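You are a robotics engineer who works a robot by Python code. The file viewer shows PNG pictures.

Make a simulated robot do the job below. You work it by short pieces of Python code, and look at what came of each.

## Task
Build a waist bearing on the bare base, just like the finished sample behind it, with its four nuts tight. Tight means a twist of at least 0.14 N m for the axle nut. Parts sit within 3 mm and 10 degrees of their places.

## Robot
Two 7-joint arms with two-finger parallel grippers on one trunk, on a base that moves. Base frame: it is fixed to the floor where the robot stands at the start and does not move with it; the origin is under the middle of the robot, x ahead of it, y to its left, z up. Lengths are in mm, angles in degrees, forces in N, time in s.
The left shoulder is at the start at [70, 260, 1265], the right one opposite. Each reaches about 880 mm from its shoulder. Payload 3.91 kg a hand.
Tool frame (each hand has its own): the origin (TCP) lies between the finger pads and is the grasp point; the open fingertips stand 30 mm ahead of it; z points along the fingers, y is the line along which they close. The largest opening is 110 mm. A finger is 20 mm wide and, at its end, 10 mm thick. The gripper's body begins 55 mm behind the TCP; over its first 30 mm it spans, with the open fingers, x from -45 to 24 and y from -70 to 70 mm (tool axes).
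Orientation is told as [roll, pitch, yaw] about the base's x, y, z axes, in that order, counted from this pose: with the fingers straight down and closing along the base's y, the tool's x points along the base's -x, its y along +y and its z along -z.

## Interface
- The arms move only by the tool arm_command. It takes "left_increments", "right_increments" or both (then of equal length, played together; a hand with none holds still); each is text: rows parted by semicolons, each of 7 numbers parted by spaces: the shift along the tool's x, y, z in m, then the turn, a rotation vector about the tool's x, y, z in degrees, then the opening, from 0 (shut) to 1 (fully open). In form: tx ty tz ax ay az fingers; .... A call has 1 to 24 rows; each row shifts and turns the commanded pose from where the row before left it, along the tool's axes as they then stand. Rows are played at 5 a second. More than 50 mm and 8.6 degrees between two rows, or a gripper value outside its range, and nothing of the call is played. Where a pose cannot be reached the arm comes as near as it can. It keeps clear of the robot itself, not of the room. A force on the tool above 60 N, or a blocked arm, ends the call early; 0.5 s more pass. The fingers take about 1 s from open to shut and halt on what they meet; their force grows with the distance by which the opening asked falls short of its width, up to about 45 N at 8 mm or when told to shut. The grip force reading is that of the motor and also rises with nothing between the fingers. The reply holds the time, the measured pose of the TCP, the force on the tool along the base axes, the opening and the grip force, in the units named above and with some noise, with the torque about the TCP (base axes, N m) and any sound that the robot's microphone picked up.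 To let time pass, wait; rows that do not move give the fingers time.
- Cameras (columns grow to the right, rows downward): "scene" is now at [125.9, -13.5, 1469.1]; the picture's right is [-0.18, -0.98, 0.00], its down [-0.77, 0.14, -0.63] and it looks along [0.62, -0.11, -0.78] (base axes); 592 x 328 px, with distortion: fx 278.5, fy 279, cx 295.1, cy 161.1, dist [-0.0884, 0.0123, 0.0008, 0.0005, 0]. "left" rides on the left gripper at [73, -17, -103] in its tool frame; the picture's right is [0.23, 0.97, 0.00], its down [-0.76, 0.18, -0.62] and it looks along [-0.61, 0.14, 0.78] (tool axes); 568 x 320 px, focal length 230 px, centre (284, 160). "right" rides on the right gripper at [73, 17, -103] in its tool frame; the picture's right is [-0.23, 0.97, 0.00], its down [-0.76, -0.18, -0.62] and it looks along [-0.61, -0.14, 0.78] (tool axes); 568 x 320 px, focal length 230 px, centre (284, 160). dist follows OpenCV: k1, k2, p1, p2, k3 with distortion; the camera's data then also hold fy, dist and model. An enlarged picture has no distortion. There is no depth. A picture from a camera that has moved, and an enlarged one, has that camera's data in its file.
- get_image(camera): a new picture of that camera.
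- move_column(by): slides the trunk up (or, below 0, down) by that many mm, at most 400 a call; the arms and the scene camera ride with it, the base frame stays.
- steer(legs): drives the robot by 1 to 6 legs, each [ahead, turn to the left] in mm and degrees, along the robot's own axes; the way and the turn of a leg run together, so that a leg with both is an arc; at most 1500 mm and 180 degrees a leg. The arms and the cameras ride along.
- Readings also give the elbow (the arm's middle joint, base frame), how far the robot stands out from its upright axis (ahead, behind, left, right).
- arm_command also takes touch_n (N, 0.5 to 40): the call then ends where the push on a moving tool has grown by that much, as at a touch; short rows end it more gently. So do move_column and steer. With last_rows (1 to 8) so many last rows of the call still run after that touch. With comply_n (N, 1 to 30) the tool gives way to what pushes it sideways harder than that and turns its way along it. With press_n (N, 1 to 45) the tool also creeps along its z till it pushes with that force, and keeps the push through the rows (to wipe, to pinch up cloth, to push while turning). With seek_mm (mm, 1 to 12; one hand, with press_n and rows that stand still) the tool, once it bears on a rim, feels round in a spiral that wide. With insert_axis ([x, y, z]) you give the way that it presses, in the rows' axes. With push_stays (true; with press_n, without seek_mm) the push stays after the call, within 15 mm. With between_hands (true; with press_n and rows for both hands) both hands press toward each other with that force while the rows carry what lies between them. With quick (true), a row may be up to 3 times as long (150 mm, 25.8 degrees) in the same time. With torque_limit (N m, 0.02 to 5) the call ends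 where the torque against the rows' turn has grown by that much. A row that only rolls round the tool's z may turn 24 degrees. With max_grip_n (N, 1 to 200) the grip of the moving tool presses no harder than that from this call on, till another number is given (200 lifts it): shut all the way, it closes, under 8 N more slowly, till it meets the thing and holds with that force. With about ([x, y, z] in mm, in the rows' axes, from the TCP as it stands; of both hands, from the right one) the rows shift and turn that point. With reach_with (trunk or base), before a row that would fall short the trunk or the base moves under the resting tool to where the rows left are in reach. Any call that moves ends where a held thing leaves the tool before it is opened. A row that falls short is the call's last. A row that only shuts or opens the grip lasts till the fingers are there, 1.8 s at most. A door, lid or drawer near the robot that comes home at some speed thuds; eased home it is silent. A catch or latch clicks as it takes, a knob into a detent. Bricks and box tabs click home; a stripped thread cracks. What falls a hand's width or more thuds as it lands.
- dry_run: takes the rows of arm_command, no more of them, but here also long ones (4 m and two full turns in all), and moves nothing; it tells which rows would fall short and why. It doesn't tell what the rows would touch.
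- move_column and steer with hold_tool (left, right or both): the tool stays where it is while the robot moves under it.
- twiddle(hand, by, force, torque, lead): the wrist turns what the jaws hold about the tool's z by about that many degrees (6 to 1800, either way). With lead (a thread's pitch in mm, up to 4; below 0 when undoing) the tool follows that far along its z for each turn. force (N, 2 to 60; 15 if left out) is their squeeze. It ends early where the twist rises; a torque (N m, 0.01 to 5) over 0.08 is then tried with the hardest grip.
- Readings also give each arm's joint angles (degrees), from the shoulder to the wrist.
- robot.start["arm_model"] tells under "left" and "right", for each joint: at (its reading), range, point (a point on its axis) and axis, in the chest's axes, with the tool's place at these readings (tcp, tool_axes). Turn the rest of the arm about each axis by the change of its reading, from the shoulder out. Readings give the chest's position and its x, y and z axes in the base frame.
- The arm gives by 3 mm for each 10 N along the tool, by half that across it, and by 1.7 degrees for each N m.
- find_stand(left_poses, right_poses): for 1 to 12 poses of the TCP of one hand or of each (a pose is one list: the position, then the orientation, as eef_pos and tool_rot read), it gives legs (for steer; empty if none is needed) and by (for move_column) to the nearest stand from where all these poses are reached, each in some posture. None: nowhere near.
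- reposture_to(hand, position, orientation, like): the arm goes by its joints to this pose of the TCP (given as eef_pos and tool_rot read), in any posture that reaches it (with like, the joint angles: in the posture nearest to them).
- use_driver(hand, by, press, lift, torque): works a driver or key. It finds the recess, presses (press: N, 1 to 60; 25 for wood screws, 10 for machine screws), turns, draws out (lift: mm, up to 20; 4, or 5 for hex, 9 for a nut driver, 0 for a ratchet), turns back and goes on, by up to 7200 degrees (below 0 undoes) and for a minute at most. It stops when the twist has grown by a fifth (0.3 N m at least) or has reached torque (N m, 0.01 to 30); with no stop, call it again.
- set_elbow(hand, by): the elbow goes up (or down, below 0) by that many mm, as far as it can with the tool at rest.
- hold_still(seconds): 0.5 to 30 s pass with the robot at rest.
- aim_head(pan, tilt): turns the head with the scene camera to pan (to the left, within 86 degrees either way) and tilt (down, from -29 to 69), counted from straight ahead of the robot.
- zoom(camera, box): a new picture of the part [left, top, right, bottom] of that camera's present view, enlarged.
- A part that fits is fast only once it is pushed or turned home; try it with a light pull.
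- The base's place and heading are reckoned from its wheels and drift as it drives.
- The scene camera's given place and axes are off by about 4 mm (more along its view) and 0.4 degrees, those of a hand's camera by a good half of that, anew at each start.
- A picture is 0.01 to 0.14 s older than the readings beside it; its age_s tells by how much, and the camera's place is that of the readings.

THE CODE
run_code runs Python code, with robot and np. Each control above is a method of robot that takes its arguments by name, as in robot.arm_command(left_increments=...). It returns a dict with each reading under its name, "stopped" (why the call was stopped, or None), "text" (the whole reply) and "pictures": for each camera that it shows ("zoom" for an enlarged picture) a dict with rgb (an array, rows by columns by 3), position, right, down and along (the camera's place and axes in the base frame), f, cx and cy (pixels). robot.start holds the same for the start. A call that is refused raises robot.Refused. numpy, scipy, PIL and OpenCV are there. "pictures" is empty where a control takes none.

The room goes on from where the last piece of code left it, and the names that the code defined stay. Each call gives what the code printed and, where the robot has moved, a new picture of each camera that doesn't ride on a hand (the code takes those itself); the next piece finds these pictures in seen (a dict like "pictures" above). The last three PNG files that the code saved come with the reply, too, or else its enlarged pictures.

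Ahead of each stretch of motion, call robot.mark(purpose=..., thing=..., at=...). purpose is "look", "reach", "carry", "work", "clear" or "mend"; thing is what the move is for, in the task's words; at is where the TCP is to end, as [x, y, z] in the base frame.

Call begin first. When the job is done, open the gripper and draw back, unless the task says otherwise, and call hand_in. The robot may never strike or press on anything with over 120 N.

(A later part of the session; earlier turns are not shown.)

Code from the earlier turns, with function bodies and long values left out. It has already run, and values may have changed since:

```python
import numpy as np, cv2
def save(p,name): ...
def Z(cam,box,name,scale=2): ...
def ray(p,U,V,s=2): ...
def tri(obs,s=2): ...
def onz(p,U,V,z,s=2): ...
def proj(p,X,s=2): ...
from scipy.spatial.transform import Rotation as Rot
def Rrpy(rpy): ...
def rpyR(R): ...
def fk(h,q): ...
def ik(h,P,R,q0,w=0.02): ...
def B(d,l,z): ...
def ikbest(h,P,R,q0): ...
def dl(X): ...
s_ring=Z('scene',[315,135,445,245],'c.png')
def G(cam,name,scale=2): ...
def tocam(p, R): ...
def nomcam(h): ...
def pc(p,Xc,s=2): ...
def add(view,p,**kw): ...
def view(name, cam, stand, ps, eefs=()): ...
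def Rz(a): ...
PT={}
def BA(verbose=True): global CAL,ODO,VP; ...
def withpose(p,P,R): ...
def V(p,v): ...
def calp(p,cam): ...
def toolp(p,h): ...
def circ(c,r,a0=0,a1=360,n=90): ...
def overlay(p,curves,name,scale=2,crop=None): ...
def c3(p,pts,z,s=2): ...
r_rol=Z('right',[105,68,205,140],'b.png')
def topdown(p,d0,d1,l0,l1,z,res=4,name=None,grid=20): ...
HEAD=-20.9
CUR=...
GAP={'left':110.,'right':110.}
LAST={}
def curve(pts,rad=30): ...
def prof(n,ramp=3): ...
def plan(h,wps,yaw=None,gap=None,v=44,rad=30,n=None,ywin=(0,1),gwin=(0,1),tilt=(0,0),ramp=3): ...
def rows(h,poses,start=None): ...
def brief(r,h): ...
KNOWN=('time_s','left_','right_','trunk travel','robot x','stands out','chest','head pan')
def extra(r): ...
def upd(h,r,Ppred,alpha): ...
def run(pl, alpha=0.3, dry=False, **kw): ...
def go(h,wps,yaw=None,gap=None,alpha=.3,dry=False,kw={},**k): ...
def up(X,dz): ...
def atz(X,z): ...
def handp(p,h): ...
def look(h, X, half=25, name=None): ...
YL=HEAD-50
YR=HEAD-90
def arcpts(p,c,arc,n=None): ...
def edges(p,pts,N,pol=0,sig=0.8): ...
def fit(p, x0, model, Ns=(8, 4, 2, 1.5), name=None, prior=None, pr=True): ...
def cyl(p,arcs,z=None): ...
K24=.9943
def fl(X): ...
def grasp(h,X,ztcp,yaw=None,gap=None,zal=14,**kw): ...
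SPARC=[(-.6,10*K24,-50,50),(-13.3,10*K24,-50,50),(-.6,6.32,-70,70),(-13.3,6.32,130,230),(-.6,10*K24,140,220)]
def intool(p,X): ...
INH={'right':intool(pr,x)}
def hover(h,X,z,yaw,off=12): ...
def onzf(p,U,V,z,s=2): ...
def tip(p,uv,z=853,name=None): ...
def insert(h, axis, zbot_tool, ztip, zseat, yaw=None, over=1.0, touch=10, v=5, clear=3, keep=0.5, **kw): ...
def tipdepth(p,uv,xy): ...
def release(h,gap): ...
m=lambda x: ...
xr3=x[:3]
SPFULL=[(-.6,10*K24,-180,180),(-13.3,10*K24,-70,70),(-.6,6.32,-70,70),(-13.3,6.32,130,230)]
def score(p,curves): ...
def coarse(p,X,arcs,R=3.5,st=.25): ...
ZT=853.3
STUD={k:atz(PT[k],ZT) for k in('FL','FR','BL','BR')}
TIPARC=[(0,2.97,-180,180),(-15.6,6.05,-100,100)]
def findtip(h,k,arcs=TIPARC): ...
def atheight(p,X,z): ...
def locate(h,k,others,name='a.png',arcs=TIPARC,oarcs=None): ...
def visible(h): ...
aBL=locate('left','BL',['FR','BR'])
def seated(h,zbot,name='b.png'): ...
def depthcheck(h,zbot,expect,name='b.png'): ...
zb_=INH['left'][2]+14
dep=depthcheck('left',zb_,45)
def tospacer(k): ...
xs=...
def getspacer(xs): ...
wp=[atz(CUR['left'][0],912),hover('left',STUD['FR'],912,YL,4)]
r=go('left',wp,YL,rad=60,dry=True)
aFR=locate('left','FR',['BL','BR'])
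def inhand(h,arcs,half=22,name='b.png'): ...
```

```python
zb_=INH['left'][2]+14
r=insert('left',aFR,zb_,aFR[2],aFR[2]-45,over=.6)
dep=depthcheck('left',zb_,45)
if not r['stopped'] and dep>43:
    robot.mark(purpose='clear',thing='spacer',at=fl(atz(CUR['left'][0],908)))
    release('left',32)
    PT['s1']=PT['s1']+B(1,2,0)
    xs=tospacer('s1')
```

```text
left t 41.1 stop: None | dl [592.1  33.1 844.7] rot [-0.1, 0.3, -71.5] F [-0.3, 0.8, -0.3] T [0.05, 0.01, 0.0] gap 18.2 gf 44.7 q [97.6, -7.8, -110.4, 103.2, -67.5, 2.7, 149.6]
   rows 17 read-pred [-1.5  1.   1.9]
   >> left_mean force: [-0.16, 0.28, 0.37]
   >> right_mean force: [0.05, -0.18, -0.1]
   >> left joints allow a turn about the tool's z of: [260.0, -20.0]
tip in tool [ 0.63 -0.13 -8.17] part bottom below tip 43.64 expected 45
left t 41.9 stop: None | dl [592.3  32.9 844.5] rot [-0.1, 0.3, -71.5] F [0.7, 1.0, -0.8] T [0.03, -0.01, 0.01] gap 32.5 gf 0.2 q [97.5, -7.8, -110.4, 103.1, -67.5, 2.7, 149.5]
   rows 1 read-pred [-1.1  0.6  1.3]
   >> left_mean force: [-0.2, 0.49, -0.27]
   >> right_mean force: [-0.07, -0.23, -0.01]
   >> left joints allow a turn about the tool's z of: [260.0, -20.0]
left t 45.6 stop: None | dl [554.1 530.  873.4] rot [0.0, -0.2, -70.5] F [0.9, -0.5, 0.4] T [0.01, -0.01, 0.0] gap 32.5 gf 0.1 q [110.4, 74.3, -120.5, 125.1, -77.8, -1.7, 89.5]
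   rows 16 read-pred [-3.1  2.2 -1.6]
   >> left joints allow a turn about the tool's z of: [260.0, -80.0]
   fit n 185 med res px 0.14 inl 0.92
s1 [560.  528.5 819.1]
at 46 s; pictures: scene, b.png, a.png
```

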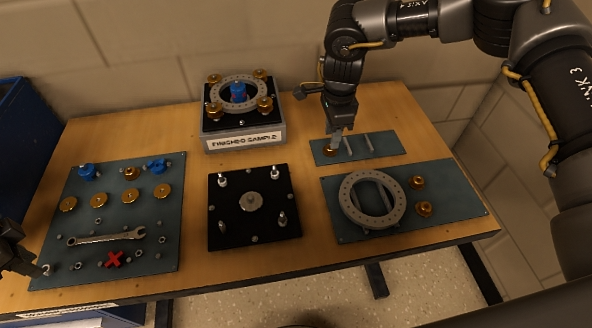

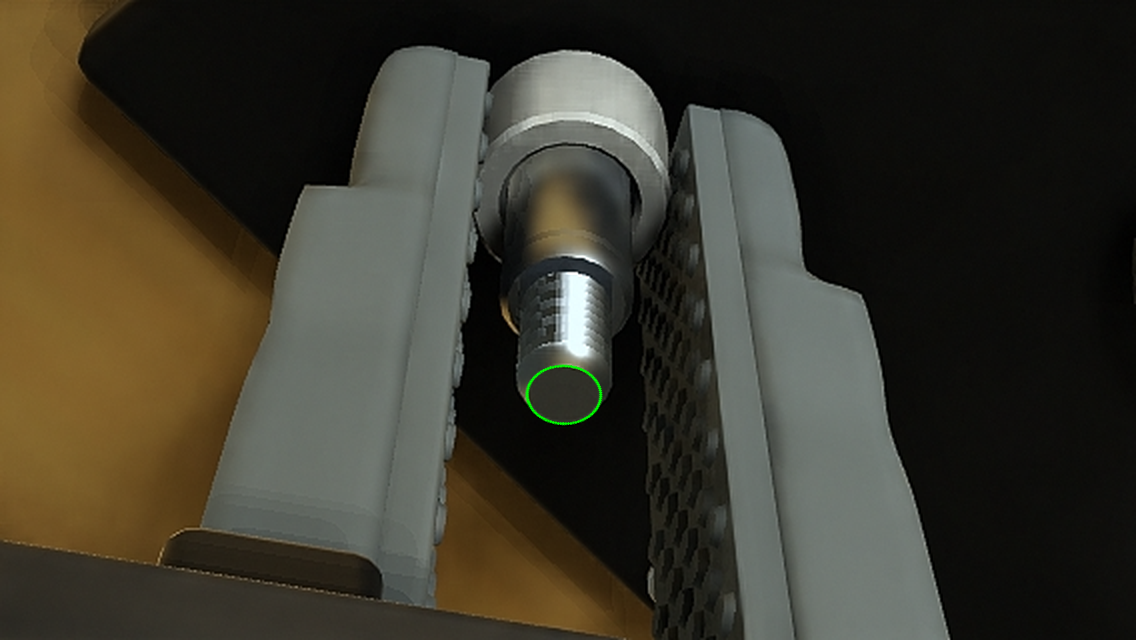

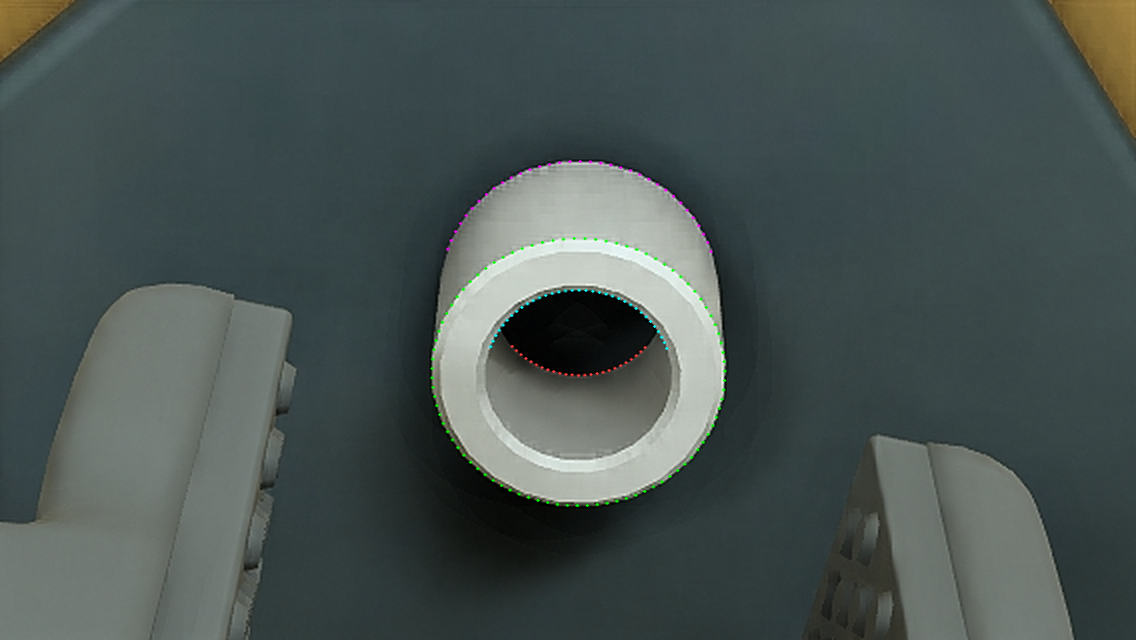

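```python
RC={'left':Rrpy([-.2,-.3,-70.6]),'right':Rrpy([-.15,.2,-110.8])}; YAW={'left':-70.6,'right':-110.8}
def plan(h,wps,yaw=None,gap=None,v=44,rad=30,n=None,ywin=(0,1),gwin=(0,1),tilt=(0,0),ramp=3):
    P0=CUR[h][0]; ya=YAW[h]; yaw=ya if yaw is None else yaw; g0=GAP[h]; gap=g0 if gap is None else gap
    C,s=curve([P0]+list(wps),rad); L=s[-1]; t0=rpyR(RC[h])
    if tilt is None: tilt=t0[:2]
    if n is None:
        n=1
        while not(np.diff(np.r_[0,prof(n,ramp)]).max()*L<=v and abs(yaw-ya)/(n*(ywin[1]-ywin[0]))<=8.4): n+=1
    out=[]
    for k,ui in enumerate(prof(n,ramp)):
        P=np.array([np.interp(ui*L,s,C[:,j]) for j in range(3)]); t=(k+1)/n
        fy=np.clip((t-ywin[0])/(ywin[1]-ywin[0]),0,1); fg=np.clip((t-gwin[0])/(gwin[1]-gwin[0]),0,1)
        out.append((P,Rrpy([t0[0]+(tilt[0]-t0[0])*t,t0[1]+(tilt[1]-t0[1])*t,ya+(yaw-ya)*fy]),g0+(gap-g0)*fg))
    return out,yaw
def run(pl,alpha=.3,dry=False,**kw):
    N=max(len(p[0]) for p in pl.values()); RW={}
    for h,(ps,y) in pl.items(): RW[h]=rows(h,ps+[ps[-1]]*(N-len(ps)),(CUR[h][0],RC[h]))
    if dry:
        r=robot.dry_run(**{h+'_increments':';'.join(RW[h][:24]) for h in RW}); print(N,'rows;',r['text']); return r
    k=int(np.ceil(N/24)); ed=np.linspace(0,N,k+1).round().astype(int)
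    for a,b in zip(ed[:-1],ed[1:]):
        r=robot.arm_command(**{h+'_increments':';'.join(RW[h][a:b]) for h in RW},**kw)
        if r['stopped']: break
    for h,(ps,y) in pl.items():
        GAP[h]=ps[-1][2]; Pm=np.array(r[h+'_eef_pos'],float); e=Pm-ps[-1][0]; Ra=Rrpy(r[h+'_tool_rot'])
        al=1 if (r['stopped'] or np.linalg.norm(e)>4.5) else alpha
        CUR[h]=[ps[-1][0]+al*e,Ra]; RC[h]=ps[-1][1]; YAW[h]=y
        if np.degrees(Rot.from_matrix(Ra@RC[h].T).magnitude())>1.5:
            RC[h]=Ra; YAW[h]+=(r[h+'_tool_rot'][2]-y+180)%360-180; print('   orientation resynced')
        brief(r,h); print('   rows',N,'read-pred',np.round(e,1))
    for ln in r['text'].split('\n'):
        if not ln.startswith(KNOWN) and 'joints allow' not in ln or any(ln.startswith(h+'_mean') for h in pl): print('   >>',ln)
    LAST['r']=r; return r
def release(h,gap): return run({h:([(CUR[h][0],RC[h],gap)],YAW[h])},alpha=.1)
def insert(h,axis,zbot_tool,ztip,zseat,yaw=None,over=1.0,touch=10,v=5,clear=3,**kw):
    y=YAW[h] if yaw is None else yaw; R=Rz(y-YAW[h])@CUR[h][1]; off=R@np.array([INH[h][0],INH[h][1],zbot_tool])
    A=atz(axis,ztip+clear)-off; Bm=atz(axis,zseat-over)-off
    ps,y=plan(h,[A,Bm],y,None,v=v,rad=4,tilt=None,ramp=1,ywin=(0,.3))
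    if len(ps)>22: ps,y=plan(h,[A,Bm],y,None,n=22,rad=4,tilt=None,ramp=1,ywin=(0,.3))
    return run({h:(ps+[ps[-1]]*2,y)},alpha=.2,touch_n=touch,**kw)
getspacer(xs)
robot.mark(purpose='carry',thing='spacer onto the front left axle',at=fl(atz(STUD['FL'],842)))
go('left',[atz(CUR['left'][0],912),hover('left',STUD['FL'],912,YL,6)],YL,alpha=.5,rad=60); print(visible('left'))
aFL=locate('left','FL',['FR']); G('left','b.png');
```

```text
left t 47.3 stop: None | dl [558.8 529.3 837.4] rot [0.0, -0.2, -70.5] F [-0.4, 0.4, -0.1] T [0.01, 0.02, 0.0] gap 18.6 gf 45.1 q [107.9, 72.2, -126.2, 122.3, -70.7, -5.4, 87.8]
   rows 6 read-pred [-0.8  1.2 -1.7]
   >> left_mean force: [-0.12, -0.04, -0.44]
   fit n 130 med res px 0.14 inl 0.95
in hand [-0.12  0.05 18.55]
left t 50.4 stop: None | dl [592.7 154.5 911.3] rot [0.1, 0.1, -70.9] F [0.0, 0.1, -0.8] T [-0.04, 0.01, 0.01] gap 18.6 gf 45.0 q [105.9, 11.1, -108.9, 123.2, -68.6, 4.7, 150.3]
   rows 13 read-pred [-2.3  0.2 -0.7]
{'FL': [284.0, 99.0], 'FR': [179.0, 174.0], 'BL': [358.0, 192.0], 'BR': [264.0, 235.0]}
FL tip z from spacing [855.48] -> [592.2 159.4 855.5] map [591.1 159.8 853.3] in tool [ 4.36  1.57 56.18]
b.png {'position': [568.7, -4.8, 1013.3], 'right': [0.8458, 0.5336, 0.0026], 'down': [0.4161, -0.6625, 0.6228], 'along': [0.334, -0.5257, -0.7824], 'f': 229.6, 'cx': 284.0, 'cy': 160.0, 'age_s': 0.118}
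taken
at 50 s; pictures: scene, a.png, b.png
```

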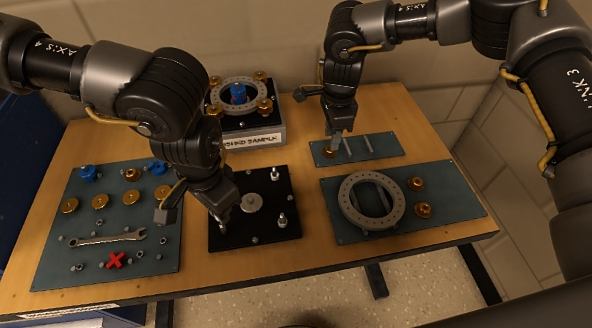

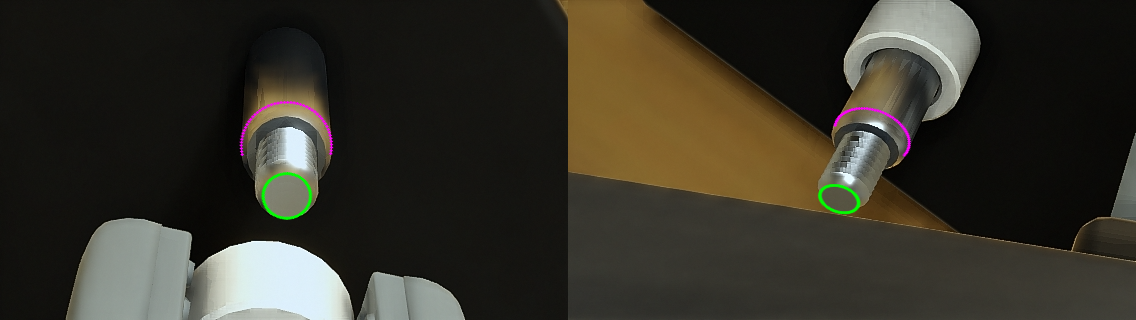

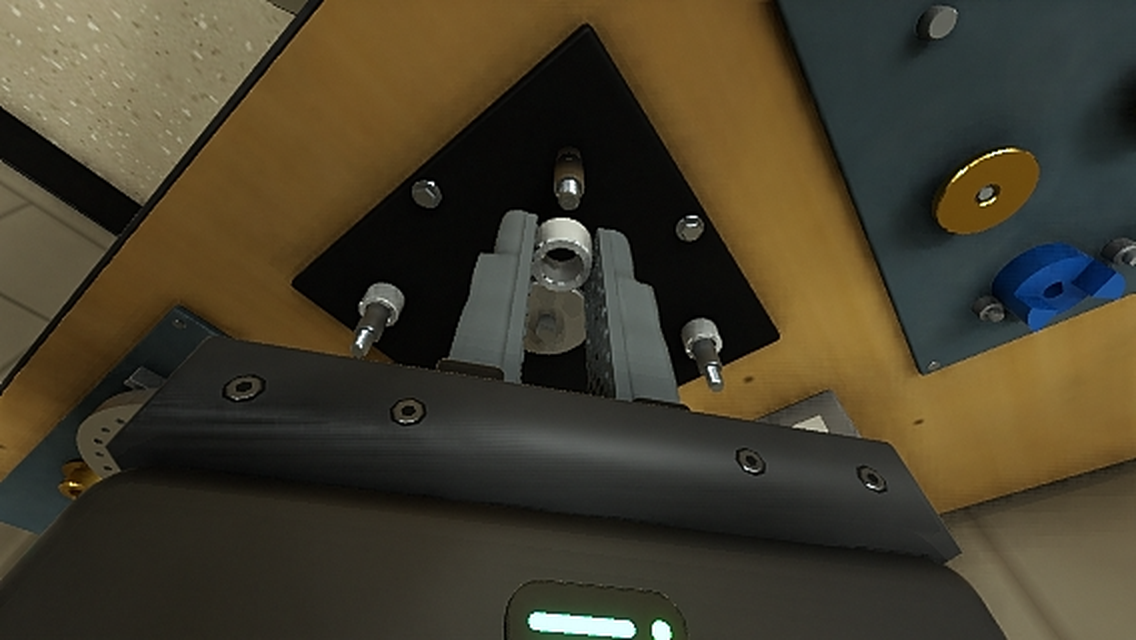

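```python
aFL=locate('left','FL',['FR','BL'])
zb_=INH['left'][2]+14
r=insert('left',aFL,zb_,aFL[2],aFL[2]-45,over=.8)
dep=depthcheck('left',zb_,45)
ROFULL=[(-1.1,13*K24,-130,130),(-14,20*K24,-115,115),(-.6,6.26,-70,70)]
def toroller(h,k,yaw,zup=908):
    X=atz(PT[k],822.5)
    robot.mark(purpose='reach',thing='roller',at=fl(atz(X,842)))
    go(h,[atz(CUR[h][0],zup),atz(X,zup),atz(X,878)],yaw,40,alpha=.5,rad=20,ywin=(.15,1),gwin=(.15,.8))
    return findroller(h,X)
def findroller(h,X):
    p=look(h,up(X,-8),28); c=coarse(p,X,ROFULL,R=5,st=.5); x=fit(p,c,cyl(p,ROFULL),Ns=(4,2,1.5),name='a.png'); print('roller',dl(x)); return x
if not r['stopped'] and dep>43:
    robot.mark(purpose='clear',thing='spacer',at=fl(atz(CUR['left'][0],908)))
    release('left',32)
    xr4=toroller('left','r4',HEAD-90)
```

```text
FL tip z from spacing [855.48 855.53] -> [592.2 159.4 855.5] map [591.1 159.8 853.3] in tool [ 4.37  1.56 56.16]
left t 54.0 stop: None | dl [591.7 160.8 841.2] rot [0.0, 0.0, -70.9] F [-1.3, -1.8, 0.2] T [-0.05, 0.04, -0.01] gap 18.6 gf 44.5 q [98.3, 10.4, -114.4, 120.2, -66.1, -4.2, 147.1]
   rows 17 read-pred [ 0.2  1.5 -1.1]
   >> left_mean force: [-1.81, -1.82, 0.98]
tip in tool [ -0.22  -0.47 -12.23] part bottom below tip 44.78 expected 45
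left t 54.8 stop: None | dl [590.9 160.6 840.9] rot [0.0, 0.0, -70.9] F [-0.8, -0.1, 1.6] T [0.04, 0.07, 0.02] gap 32.1 gf 0.0 q [98.2, 10.5, -114.5, 120.2, -66.1, -4.2, 146.9]
   rows 1 read-pred [-0.7  1.3 -1.1]
   >> left_mean force: [-0.67, -0.45, 0.37]
left t 57.7 stop: None | dl [783.7 391.4 877.5] rot [0.1, 0.1, -111.0] F [0.2, -0.1, 0.2] T [-0.03, 0.05, -0.03] gap 39.5 gf 0.1 q [104.4, 31.2, -125.3, 81.9, -64.1, 15.9, 50.3]
   rows 12 read-pred [-0.4  1.1 -0.5]
   fit n 156 med res px 0.18 inl 0.97
roller [784.2 388.8 823.1]
at 58 s; pictures: scene, b.png, a.png
```

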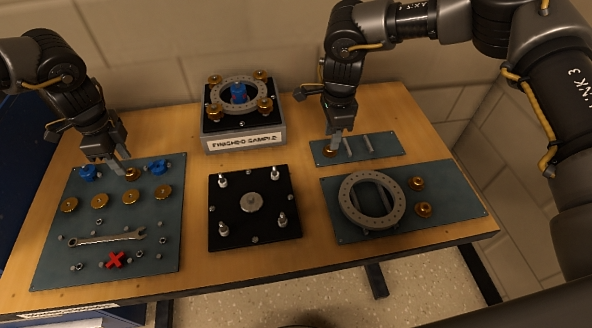

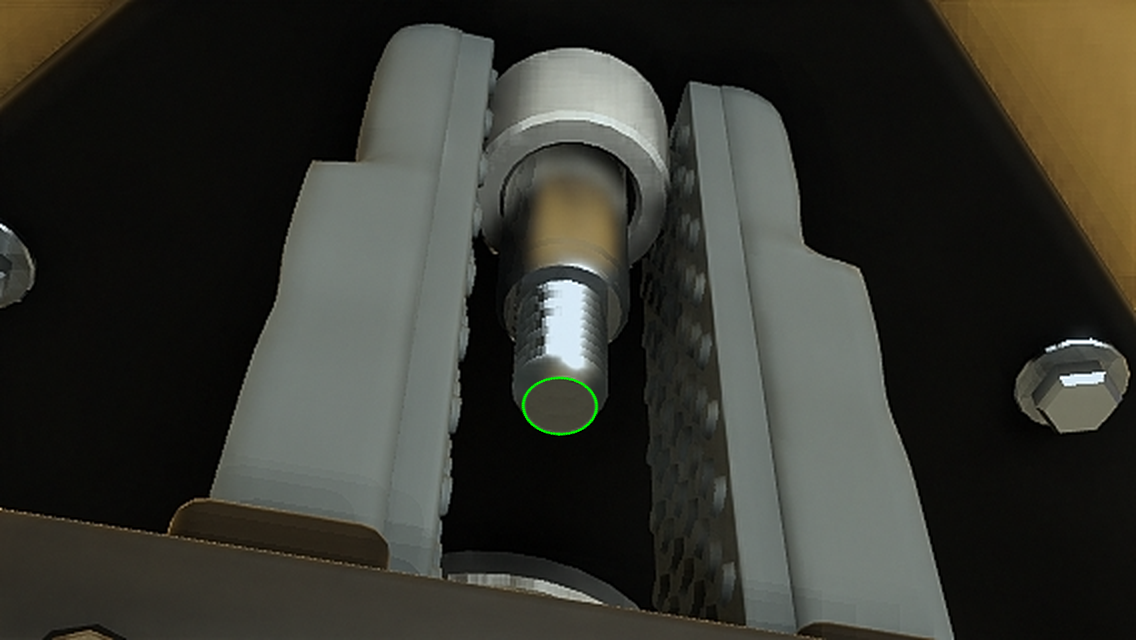

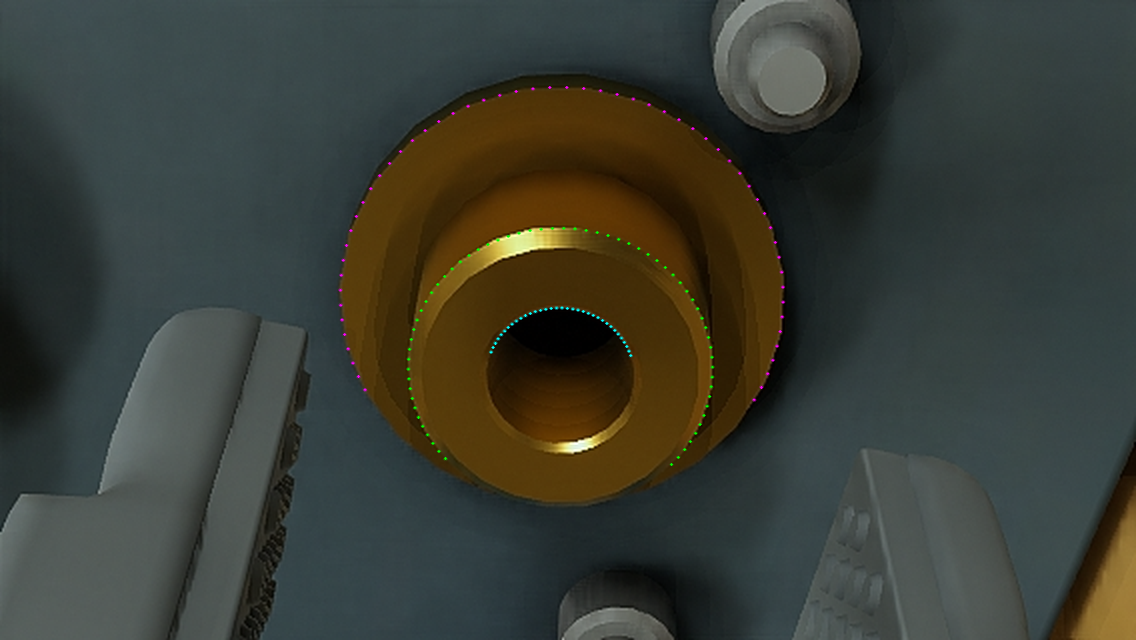

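```python
ROIN=[(-1.1,13*K24,-40,40),(-14,20*K24,-55,55),(-.6,6.26,-70,70),(-16.5,6.26,150,210),(-14,20*K24,165,195)][:3]+[(0,6.85,120,240)]
def getroller(h,x):
    grasp(h,x,x[2]+19)
    p=look(h,up(CUR[h][0],-27),28); x=fit(p,x,cyl(p,ROIN),name='b.png'); INH[h]=intool(p,x); print('in hand',np.round(INH[h],2))
getroller('left',xr4)
robot.mark(purpose='carry',thing='roller onto the back left axle',at=fl(atz(STUD['BL'],858)))
go('left',[atz(CUR['left'][0],927),hover('left',STUD['BL'],927,HEAD-90,9)],HEAD-90,alpha=.5,rad=60); print(visible('left'))
aBL=locate('left','BL',['FL']); G('left','c.png');
```

```text
left t 59.6 stop: None | dl [785.  388.9 841.7] rot [0.1, 0.1, -110.9] F [0.1, 0.2, -1.1] T [0.0, -0.01, 0.02] gap 25.0 gf 44.7 q [100.2, 30.5, -125.2, 80.2, -61.7, 13.6, 50.3]
   rows 6 read-pred [ 0.8 -0.3 -0.4]
   >> left_mean force: [0.07, -0.05, 0.13]
   fit n 55 med res px 1.18 inl 0.31
in hand [-1.07 -0.9  22.88]
left t 62.0 stop: None | dl [715.1 150.4 926.9] rot [0.0, 0.1, -110.9] F [0.4, -0.3, -0.9] T [-0.02, -0.02, -0.01] gap 25.0 gf 45.2 q [105.6, 9.6, -110.4, 94.8, -71.0, 13.8, 84.7]
   rows 10 read-pred [-0.9 -0.3 -0.1]
{'FL': [113.0, 47.0], 'FR': [141.0, 175.0], 'BL': [284.0, 86.0], 'BR': [259.0, 193.0]}
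BL tip z from spacing [854.01] -> [716.4 164.2 854. ] map [715.8 160.  853.3] in tool [13.34  0.98 72.96]
c.png {'position': [729.7, -42.3, 1028.9], 'right': [0.991, -0.1338, 0.0009], 'down': [-0.1052, -0.7751, 0.6229], 'along': [-0.0827, -0.6175, -0.7823], 'f': 229.6, 'cx': 284.0, 'cy': 160.0, 'age_s': 0.115}
taken
at 62 s; pictures: scene, b.png, a.png, c.png
```

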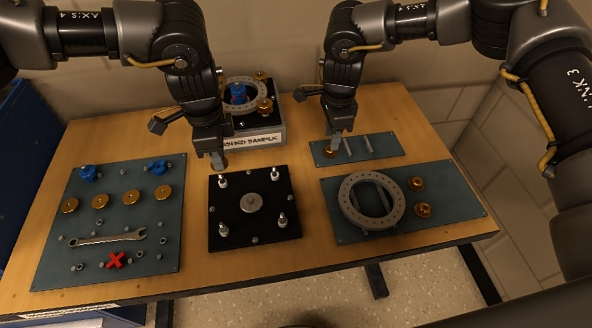

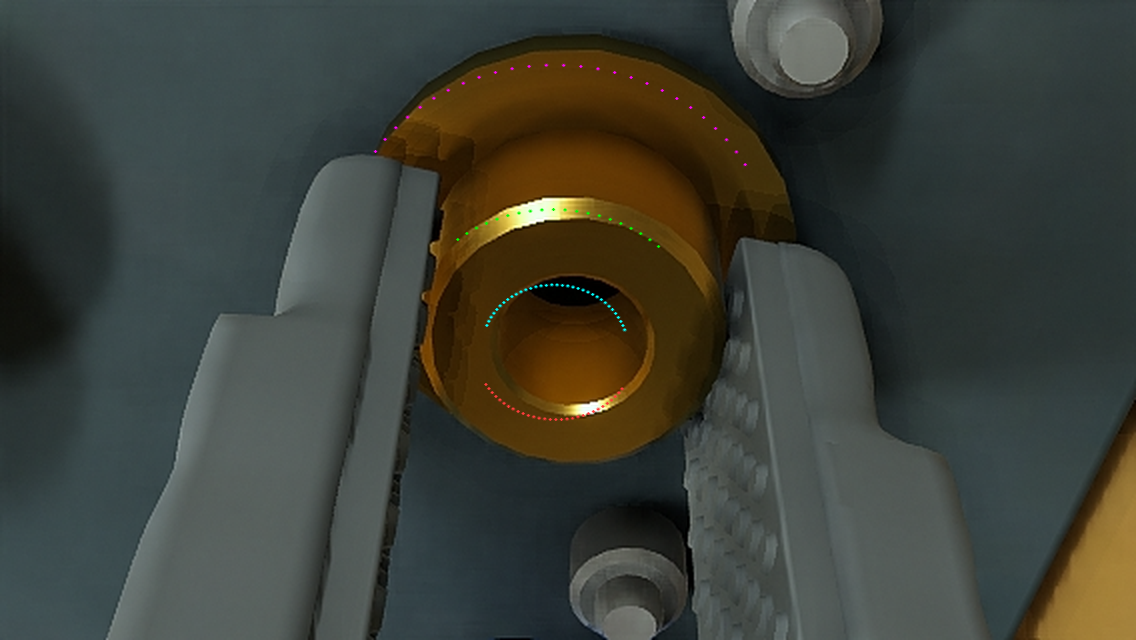

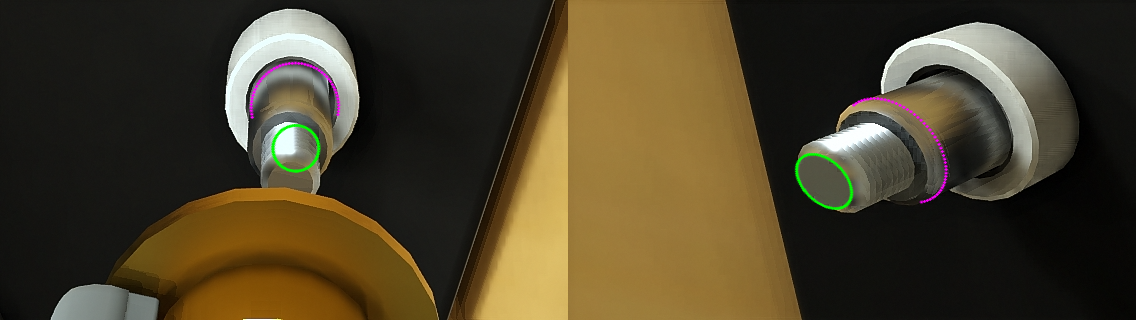

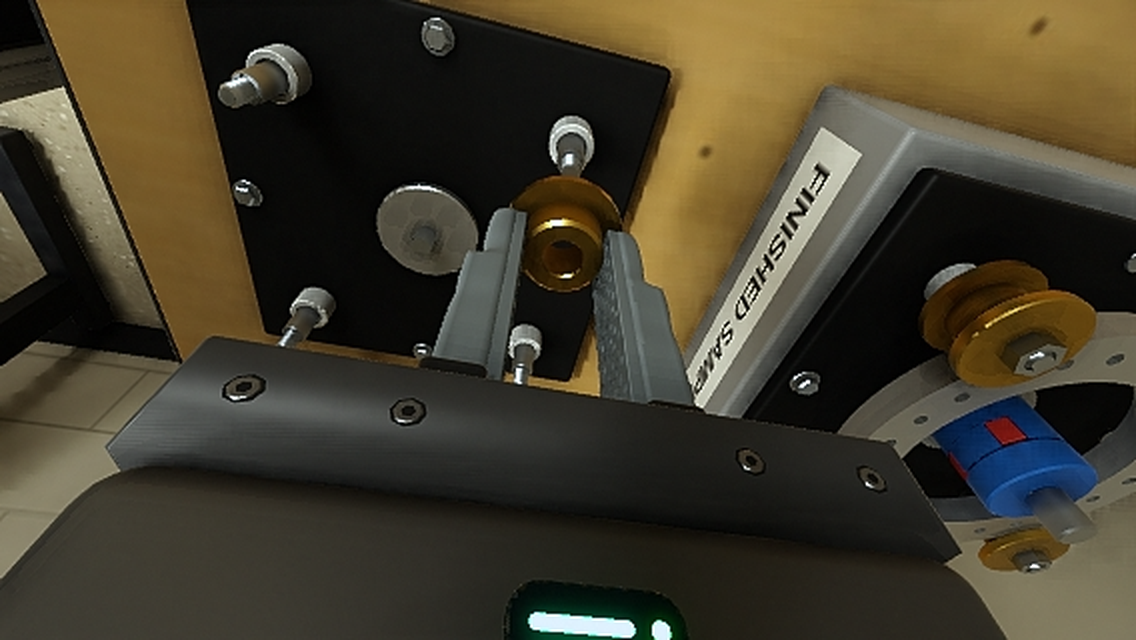

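```python
def coarse_tool(p,X,arcs,rx=2.5,rz=2,st=.25):
    R=p['tool'][1]; cs=cyl(p,arcs)(X); best=(-1,None)
    for dx in np.arange(-rx,rx+.01,st):
        for dz in np.arange(-rz,rz+.01,1):
            d=R@np.array([dx,0,dz]); sc=score(p,[c+d for c in cs])
            if sc>best[0]: best=(sc,X+d)
    return best[1]
def inhand(h,arcs,guess,half=28,name='b.png'):
    P,R=CUR[h]; X=P+R@np.array(guess,float); p=look(h,up(X,-7),half); c=coarse_tool(p,X,arcs)
    x=fit(p,c,cyl(p,arcs),Ns=(2.5,1.5,1.2),name=name,prior=lambda x:np.array([intool(p,x)[1]/.15,(intool(p,x)[2]-guess[2])/.6])); INH[h]=intool(p,x); print('in hand',np.round(INH[h],2)); return p
ROIN=[(-1.1,13*K24,-40,40),(0,11.85,-45,45),(-14,20*K24,-55,55),(-.6,6.26,-70,70),(0,6.85,120,240)]
inhand('left',ROIN,(0,0,19))
p=look('left',up(STUD['BL'],-12),15,'a.png')
```

```text
fit n 129 med res px 0.23 inl 0.91
in hand [ 1.86 -0.   19.5 ]
at 62 s; pictures: b.png, a.png
```

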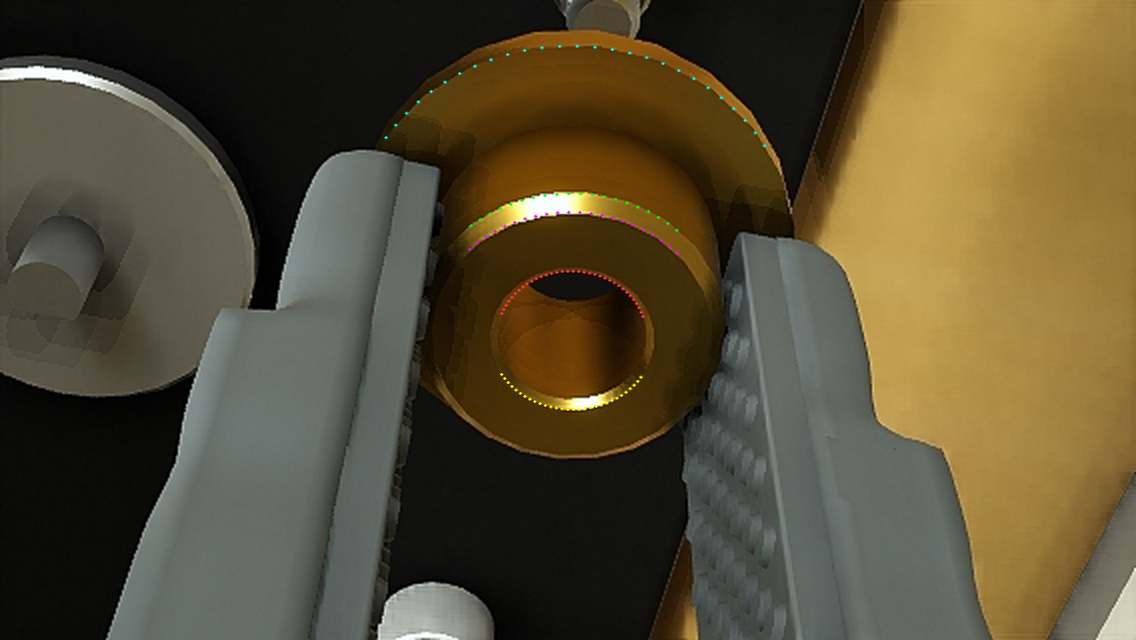

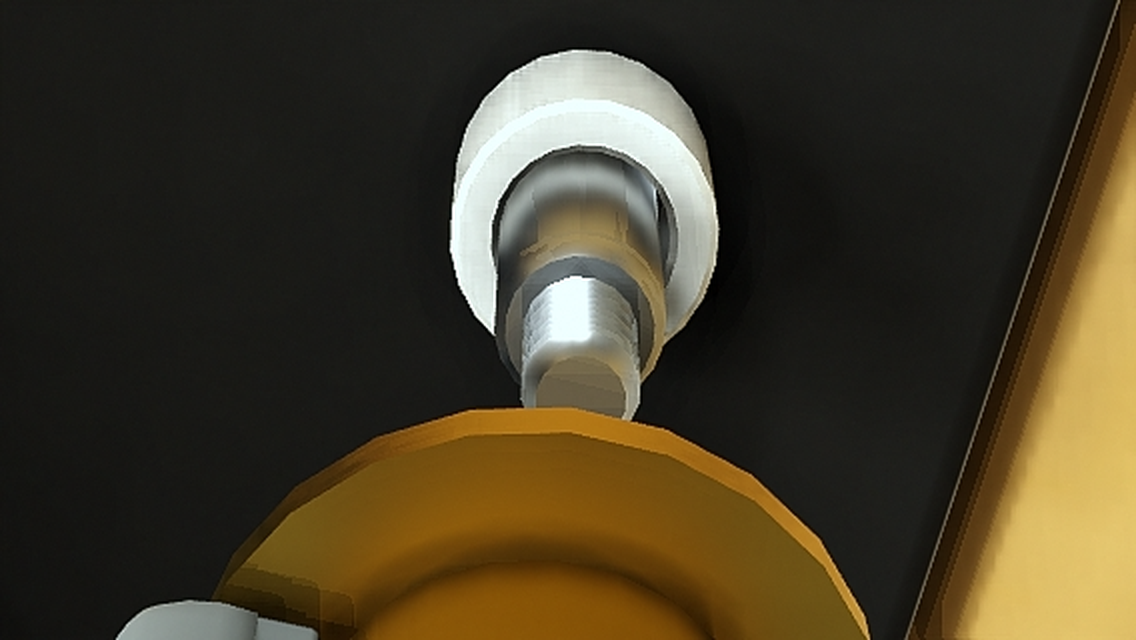

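```python
AXARC=[(0,2.97,-100,100),(-13.5,3.9,-70,70),(-13.5,5.25,-100,100),(-44.4,10*K24,-70,70),(-31.6,10*K24,-120,120)]
def findtip(h,k,arcs=TIPARC):
    p=look(h,up(STUD[k],-12),17); c=coarse(p,STUD[k],arcs,R=4)
    nf=1 if len(arcs)<3 else 3
    x=fit(p,c[:2],cyl(p,arcs[:nf],ZT),Ns=(2,1.2),pr=False); X=np.r_[x,ZT]
    return p,X,overlay(p,cyl(p,arcs)(X),None,1)
aBL=locate('left','BL',['FL'],arcs=AXARC)
print(np.round(intool(p,onzf(p,581,399,aBL[2])),2))
```

```text
BL tip z from spacing [853.6] -> [716.9 158.9 853.6] map [715.8 160.  853.3] in tool [ 8.11  1.49 73.36]
[ 8.55  1.4  73.36]
at 62 s; pictures: a.png
```

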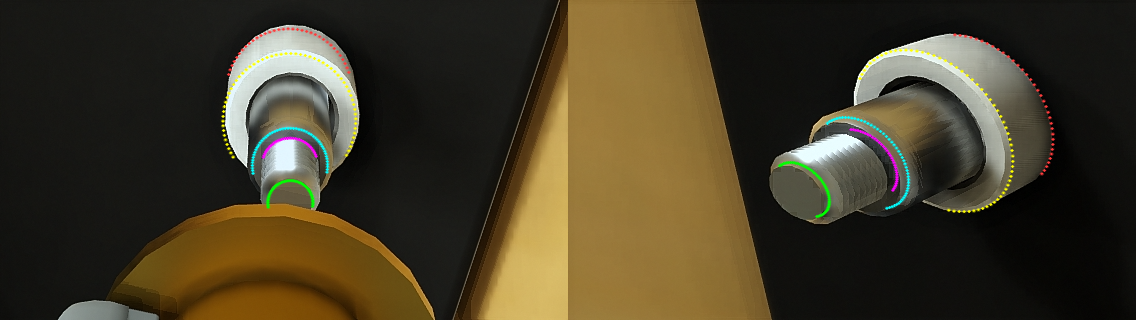

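```python
p=look('left',up(STUD['FL'],-12),17); c=coarse(p,STUD['FL'],TIPARC)
m=lambda x:[arcpts(p,np.r_[x[:2],ZT],a) for a in [(0,2.97,-180,180),(-x[2],x[3],-80,80),(-x[2],x[4],-110,110)]]
x=fit(p,np.r_[c[:2],14,3.9,5.3],m,Ns=(2.5,1.5,1.2),name='b.png'); print(np.round(x,2))
AXARC=[(0,2.97,-100,100),(-x[2],x[3],-70,70),(-x[2],x[4],-100,100),(-44.4,10*K24,-70,70),(-31.6,10*K24,-120,120)]
aBL=locate('left','BL',['FL'],arcs=AXARC)
```

```text
fit n 166 med res px 0.26 inl 0.81
[608.41 -64.74  14.67   3.4    5.13]
BL tip z from spacing [853.61] -> [716.9 159.1 853.6] map [715.8 160.  853.3] in tool [ 8.23  1.46 73.35]
at 62 s; pictures: b.png, a.png
```

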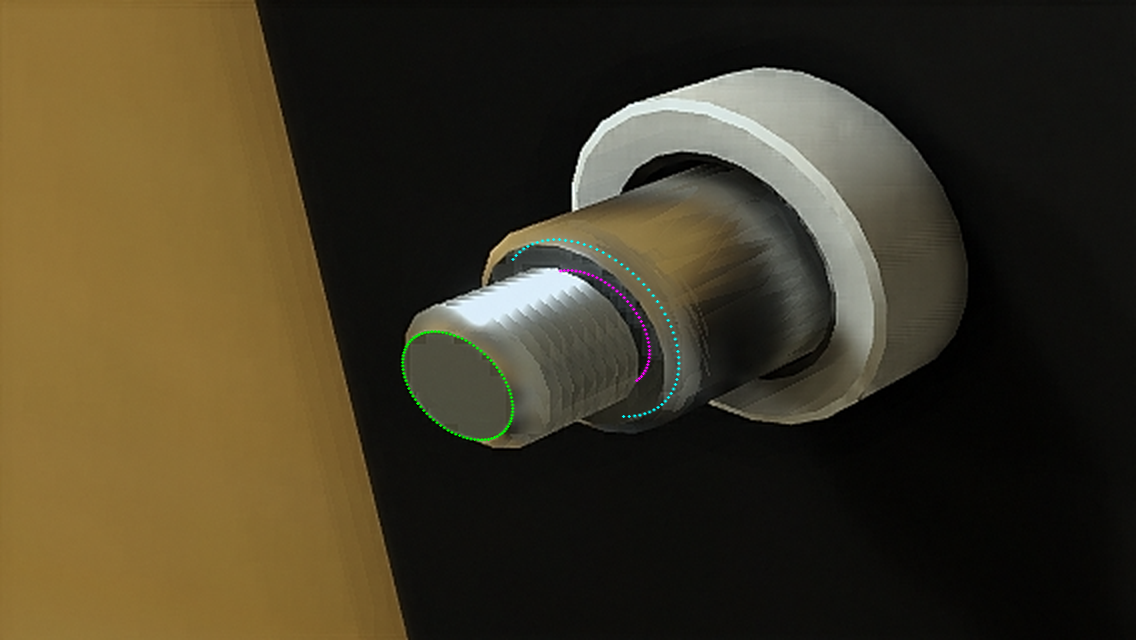

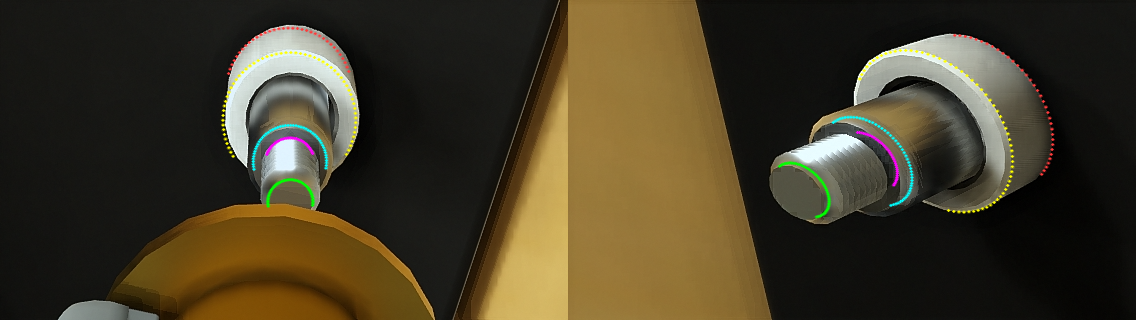

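```python
AXARC=[(0,2.97,-100,100),(-13.5,3.9,-70,70),(-13.5,5.25,-100,100),(-44.4,10*K24,-70,70),(-31.6,10*K24,-120,120)]
zb_=INH['left'][2]+17
r=insert('left',aBL,zb_,aBL[2],aBL[2]-31,over=1)
dep=depthcheck('left',zb_,31)
```

```text
left t 65.6 stop: None | dl [715.6 158.  860.4] rot [-0.1, 0.2, -111.0] F [-6.0, 3.2, 6.1] T [0.11, 0.08, 0.0] gap 25.0 gf 44.7 q [99.3, 9.3, -114.6, 92.3, -66.7, 8.5, 82.5]
   rows 17 read-pred [-0.9  1.3  2.3]
   >> left_mean force: [-4.7, 3.18, 5.6]
tip in tool [ 1.77 -0.45  6.46] part bottom below tip 30.04 expected 31
at 66 s; pictures: scene, b.png
```

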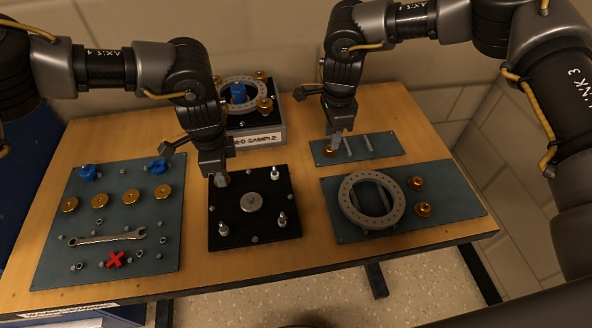

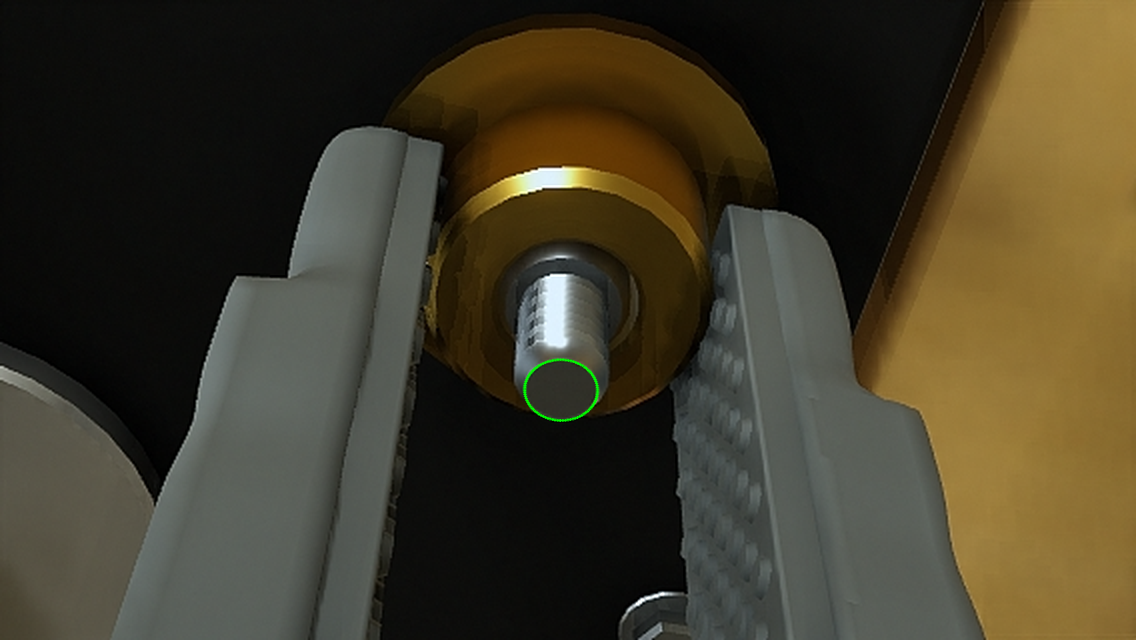

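```python
robot.mark(purpose='clear',thing='roller',at=fl(atz(CUR['left'][0],905)))
release('left',38)
X=atz(PT['c1'],818)
robot.mark(purpose='reach',thing='cap',at=fl(atz(X,842)))
go('left',[atz(CUR['left'][0],908),atz(X,908),atz(X,875)],HEAD-45,54,alpha=.5,rad=20,ywin=(.15,1),gwin=(.15,.8))
pc1=look('left',up(X,-2),28,'c.png')
xr3=findroller('right',xr3)
robot.mark(purpose='reach',thing='roller',at=fl(atz(xr3,842)))
grasp('right',xr3,xr3[2]+19)
inhand('right',ROIN,(0,0,19))
robot.mark(purpose='carry',thing='roller onto the back right axle',at=fl(atz(STUD['BR'],858)))
go('right',[atz(CUR['right'][0],907),hover('right',STUD['BR'],907,YR,21)],YR,alpha=.5,rad=50); print(visible('right'))
aBR=locate('right','BR',['FR'],arcs=AXARC)
```

```text
left t 67.6 stop: None | dl [715.7 158.2 860.4] rot [-0.2, 0.2, -110.9] F [0.2, 0.3, 0.5] T [-0.01, 0.05, 0.04] gap 37.7 gf 0.0 q [99.4, 9.4, -114.5, 92.6, -66.8, 8.4, 82.8]
   rows 1 read-pred [-0.5  1.1  1.8]
   >> left_mean force: [0.03, 0.08, -0.02]
left t 70.9 stop: None | dl [711.9 528.4 874.2] rot [0.1, 0.2, -65.8] F [0.3, 0.1, 1.0] T [-0.01, 0.0, 0.0] gap 53.7 gf 0.1 q [105.5, 52.6, -122.5, 90.6, -70.0, 8.9, 81.8]
   rows 13 read-pred [-0.5  0.6 -0.8]
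   fit n 157 med res px 0.18 inl 0.98
roller [ 774.6 -118.7  822.8]
right t 72.7 stop: None | dl [ 776.  -119.4  841.4] rot [0.3, 0.1, -110.9] F [-0.1, 0.4, -0.1] T [0.0, 0.03, 0.0] gap 25.2 gf 45.5 q [99.7, 17.4, -122.4, 83.7, -61.3, 12.1, -113.1]
   rows 6 read-pred [ 1.1 -1.2 -0.4]
   >> right_mean force: [0.19, 0.05, 0.2]
   fit n 133 med res px 0.14 inl 0.95
in hand [ 1.000e-02 -3.000e-02  1.899e+01]
right t 74.6 stop: None | dl [716.5  12.7 907.4] rot [-0.1, 0.1, -110.9] F [0.9, -0.4, -0.8] T [-0.03, 0.03, 0.0] gap 25.2 gf 45.1 q [104.7, 5.4, -112.4, 91.5, -68.5, 14.1, -94.0]
   rows 7 read-pred [-0.4 -0.9  0.4]
{'FL': [-82.0, -140.0], 'FR': [115.0, 117.0], 'BL': [186.0, -266.0], 'BR': [275.0, 81.0]}
BR tip z from spacing [852.84] -> [715.5  34.  852.8] map [716.4  34.7 853.3] in tool [20.76 -0.78 54.4 ]
at 75 s; pictures: scene, c.png, b.png, a.png
```

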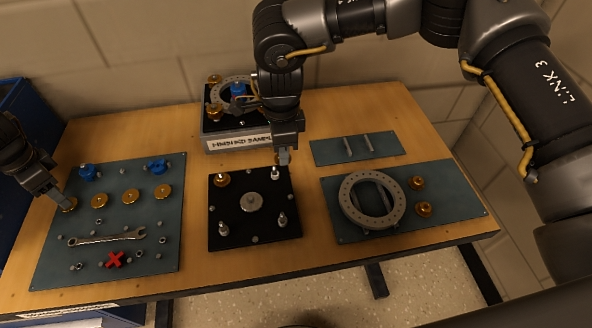

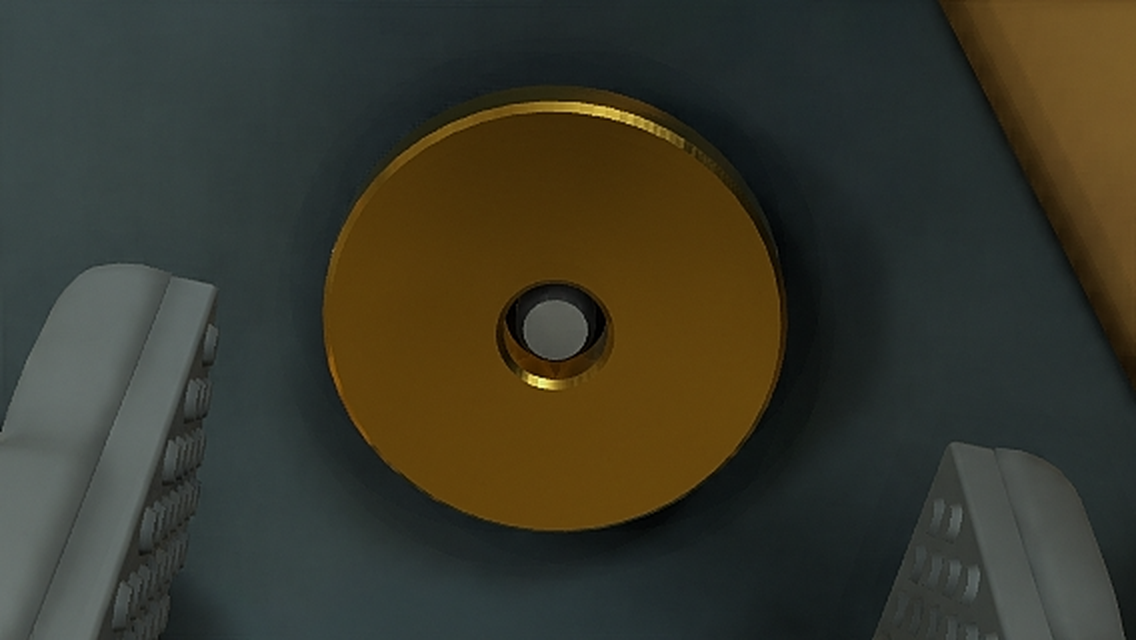

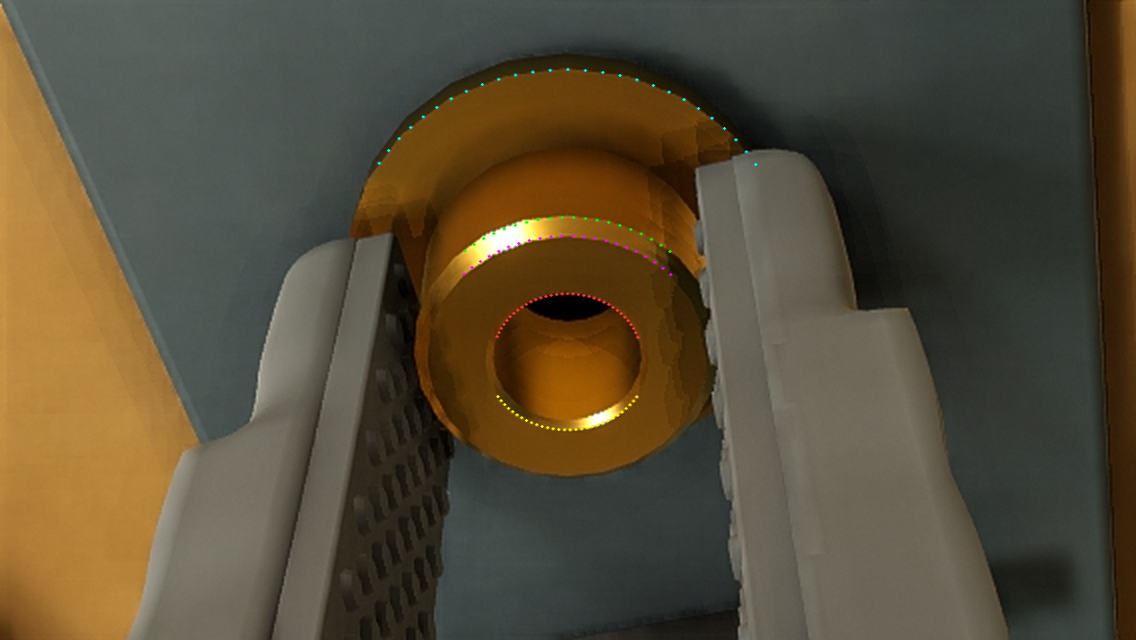

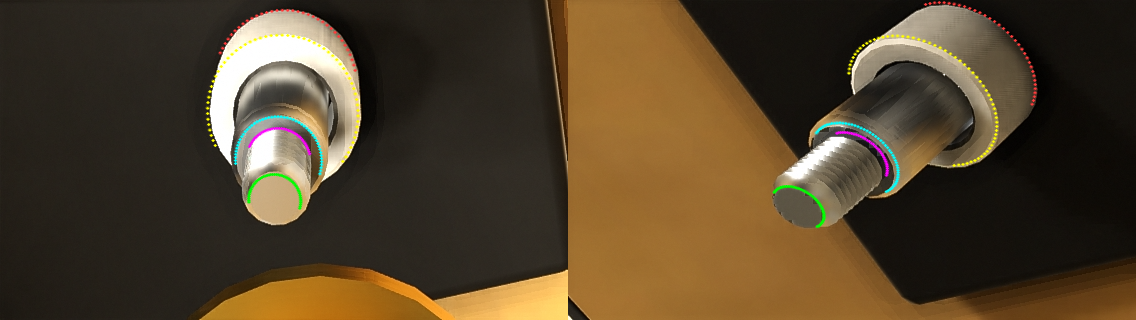

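```python
for k,uv,us in (('r1',(637,550),(808,267)),('r2',(493,193),(856,423))):
    a=onzf(V(r_rol,'R1'),*uv,822.5); b=onzf(V(s_ring,'S1'),*us,822.5); print(dl(a),dl(b)); PT[k]=(a+b)/2
def putroller(h,a):
    zb_=INH[h][2]+17
    r=insert(h,a,zb_,a[2],a[2]-31,over=.8); dep=depthcheck(h,zb_,31)
    if not r['stopped'] and dep>29 or dep>29.8:
        robot.mark(purpose='clear',thing='roller',at=fl(atz(CUR[h][0],900))); release(h,38); return True
if putroller('right',aBR): xr=toroller('right','r1',YR,900)
```

```text
[ 638.  -303.1  822.5] [ 638.8 -303.2  822.5]
[ 567.  -288.4  822.5] [ 567.8 -288.6  822.5]
right t 77.8 stop: None | dl [717.6  34.5 858.9] rot [0.0, 0.0, -110.9] F [-0.7, -0.5, 2.5] T [-0.02, -0.04, -0.02] gap 25.2 gf 45.0 q [99.4, 1.4, -114.6, 86.7, -66.1, 10.7, -94.4]
   rows 15 read-pred [ 2.  -0.2  1.9]
   >> right_mean force: [-0.4, -0.73, 2.98]
tip in tool [ 0.08 -0.33  5.61] part bottom below tip 30.38 expected 31
right t 79.2 stop: None | dl [717.9  34.8 858.8] rot [-0.1, 0.0, -110.9] F [-0.8, 0.1, 0.7] T [0.0, -0.04, -0.03] gap 38.1 gf 0.1 q [99.4, 1.4, -114.5, 86.6, -66.1, 10.8, -94.4]
   rows 1 read-pred [ 2.  -0.   1.4]
   >> right_mean force: [-0.15, -0.45, 0.72]
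right t 82.3 stop: None | dl [ 636.4 -303.7  877.5] rot [0.2, -0.2, -110.8] F [0.0, 0.0, -0.1] T [0.0, -0.02, 0.04] gap 40.0 gf 0.1 q [109.2, 53.0, -123.0, 118.6, -69.4, 1.6, -117.3]
   rows 12 read-pred [-2.1  0.2 -0.5]
   fit n 157 med res px 0.2 inl 0.97
roller [ 637.9 -303.7  822.6]
at 82 s; pictures: scene, b.png, a.png
```

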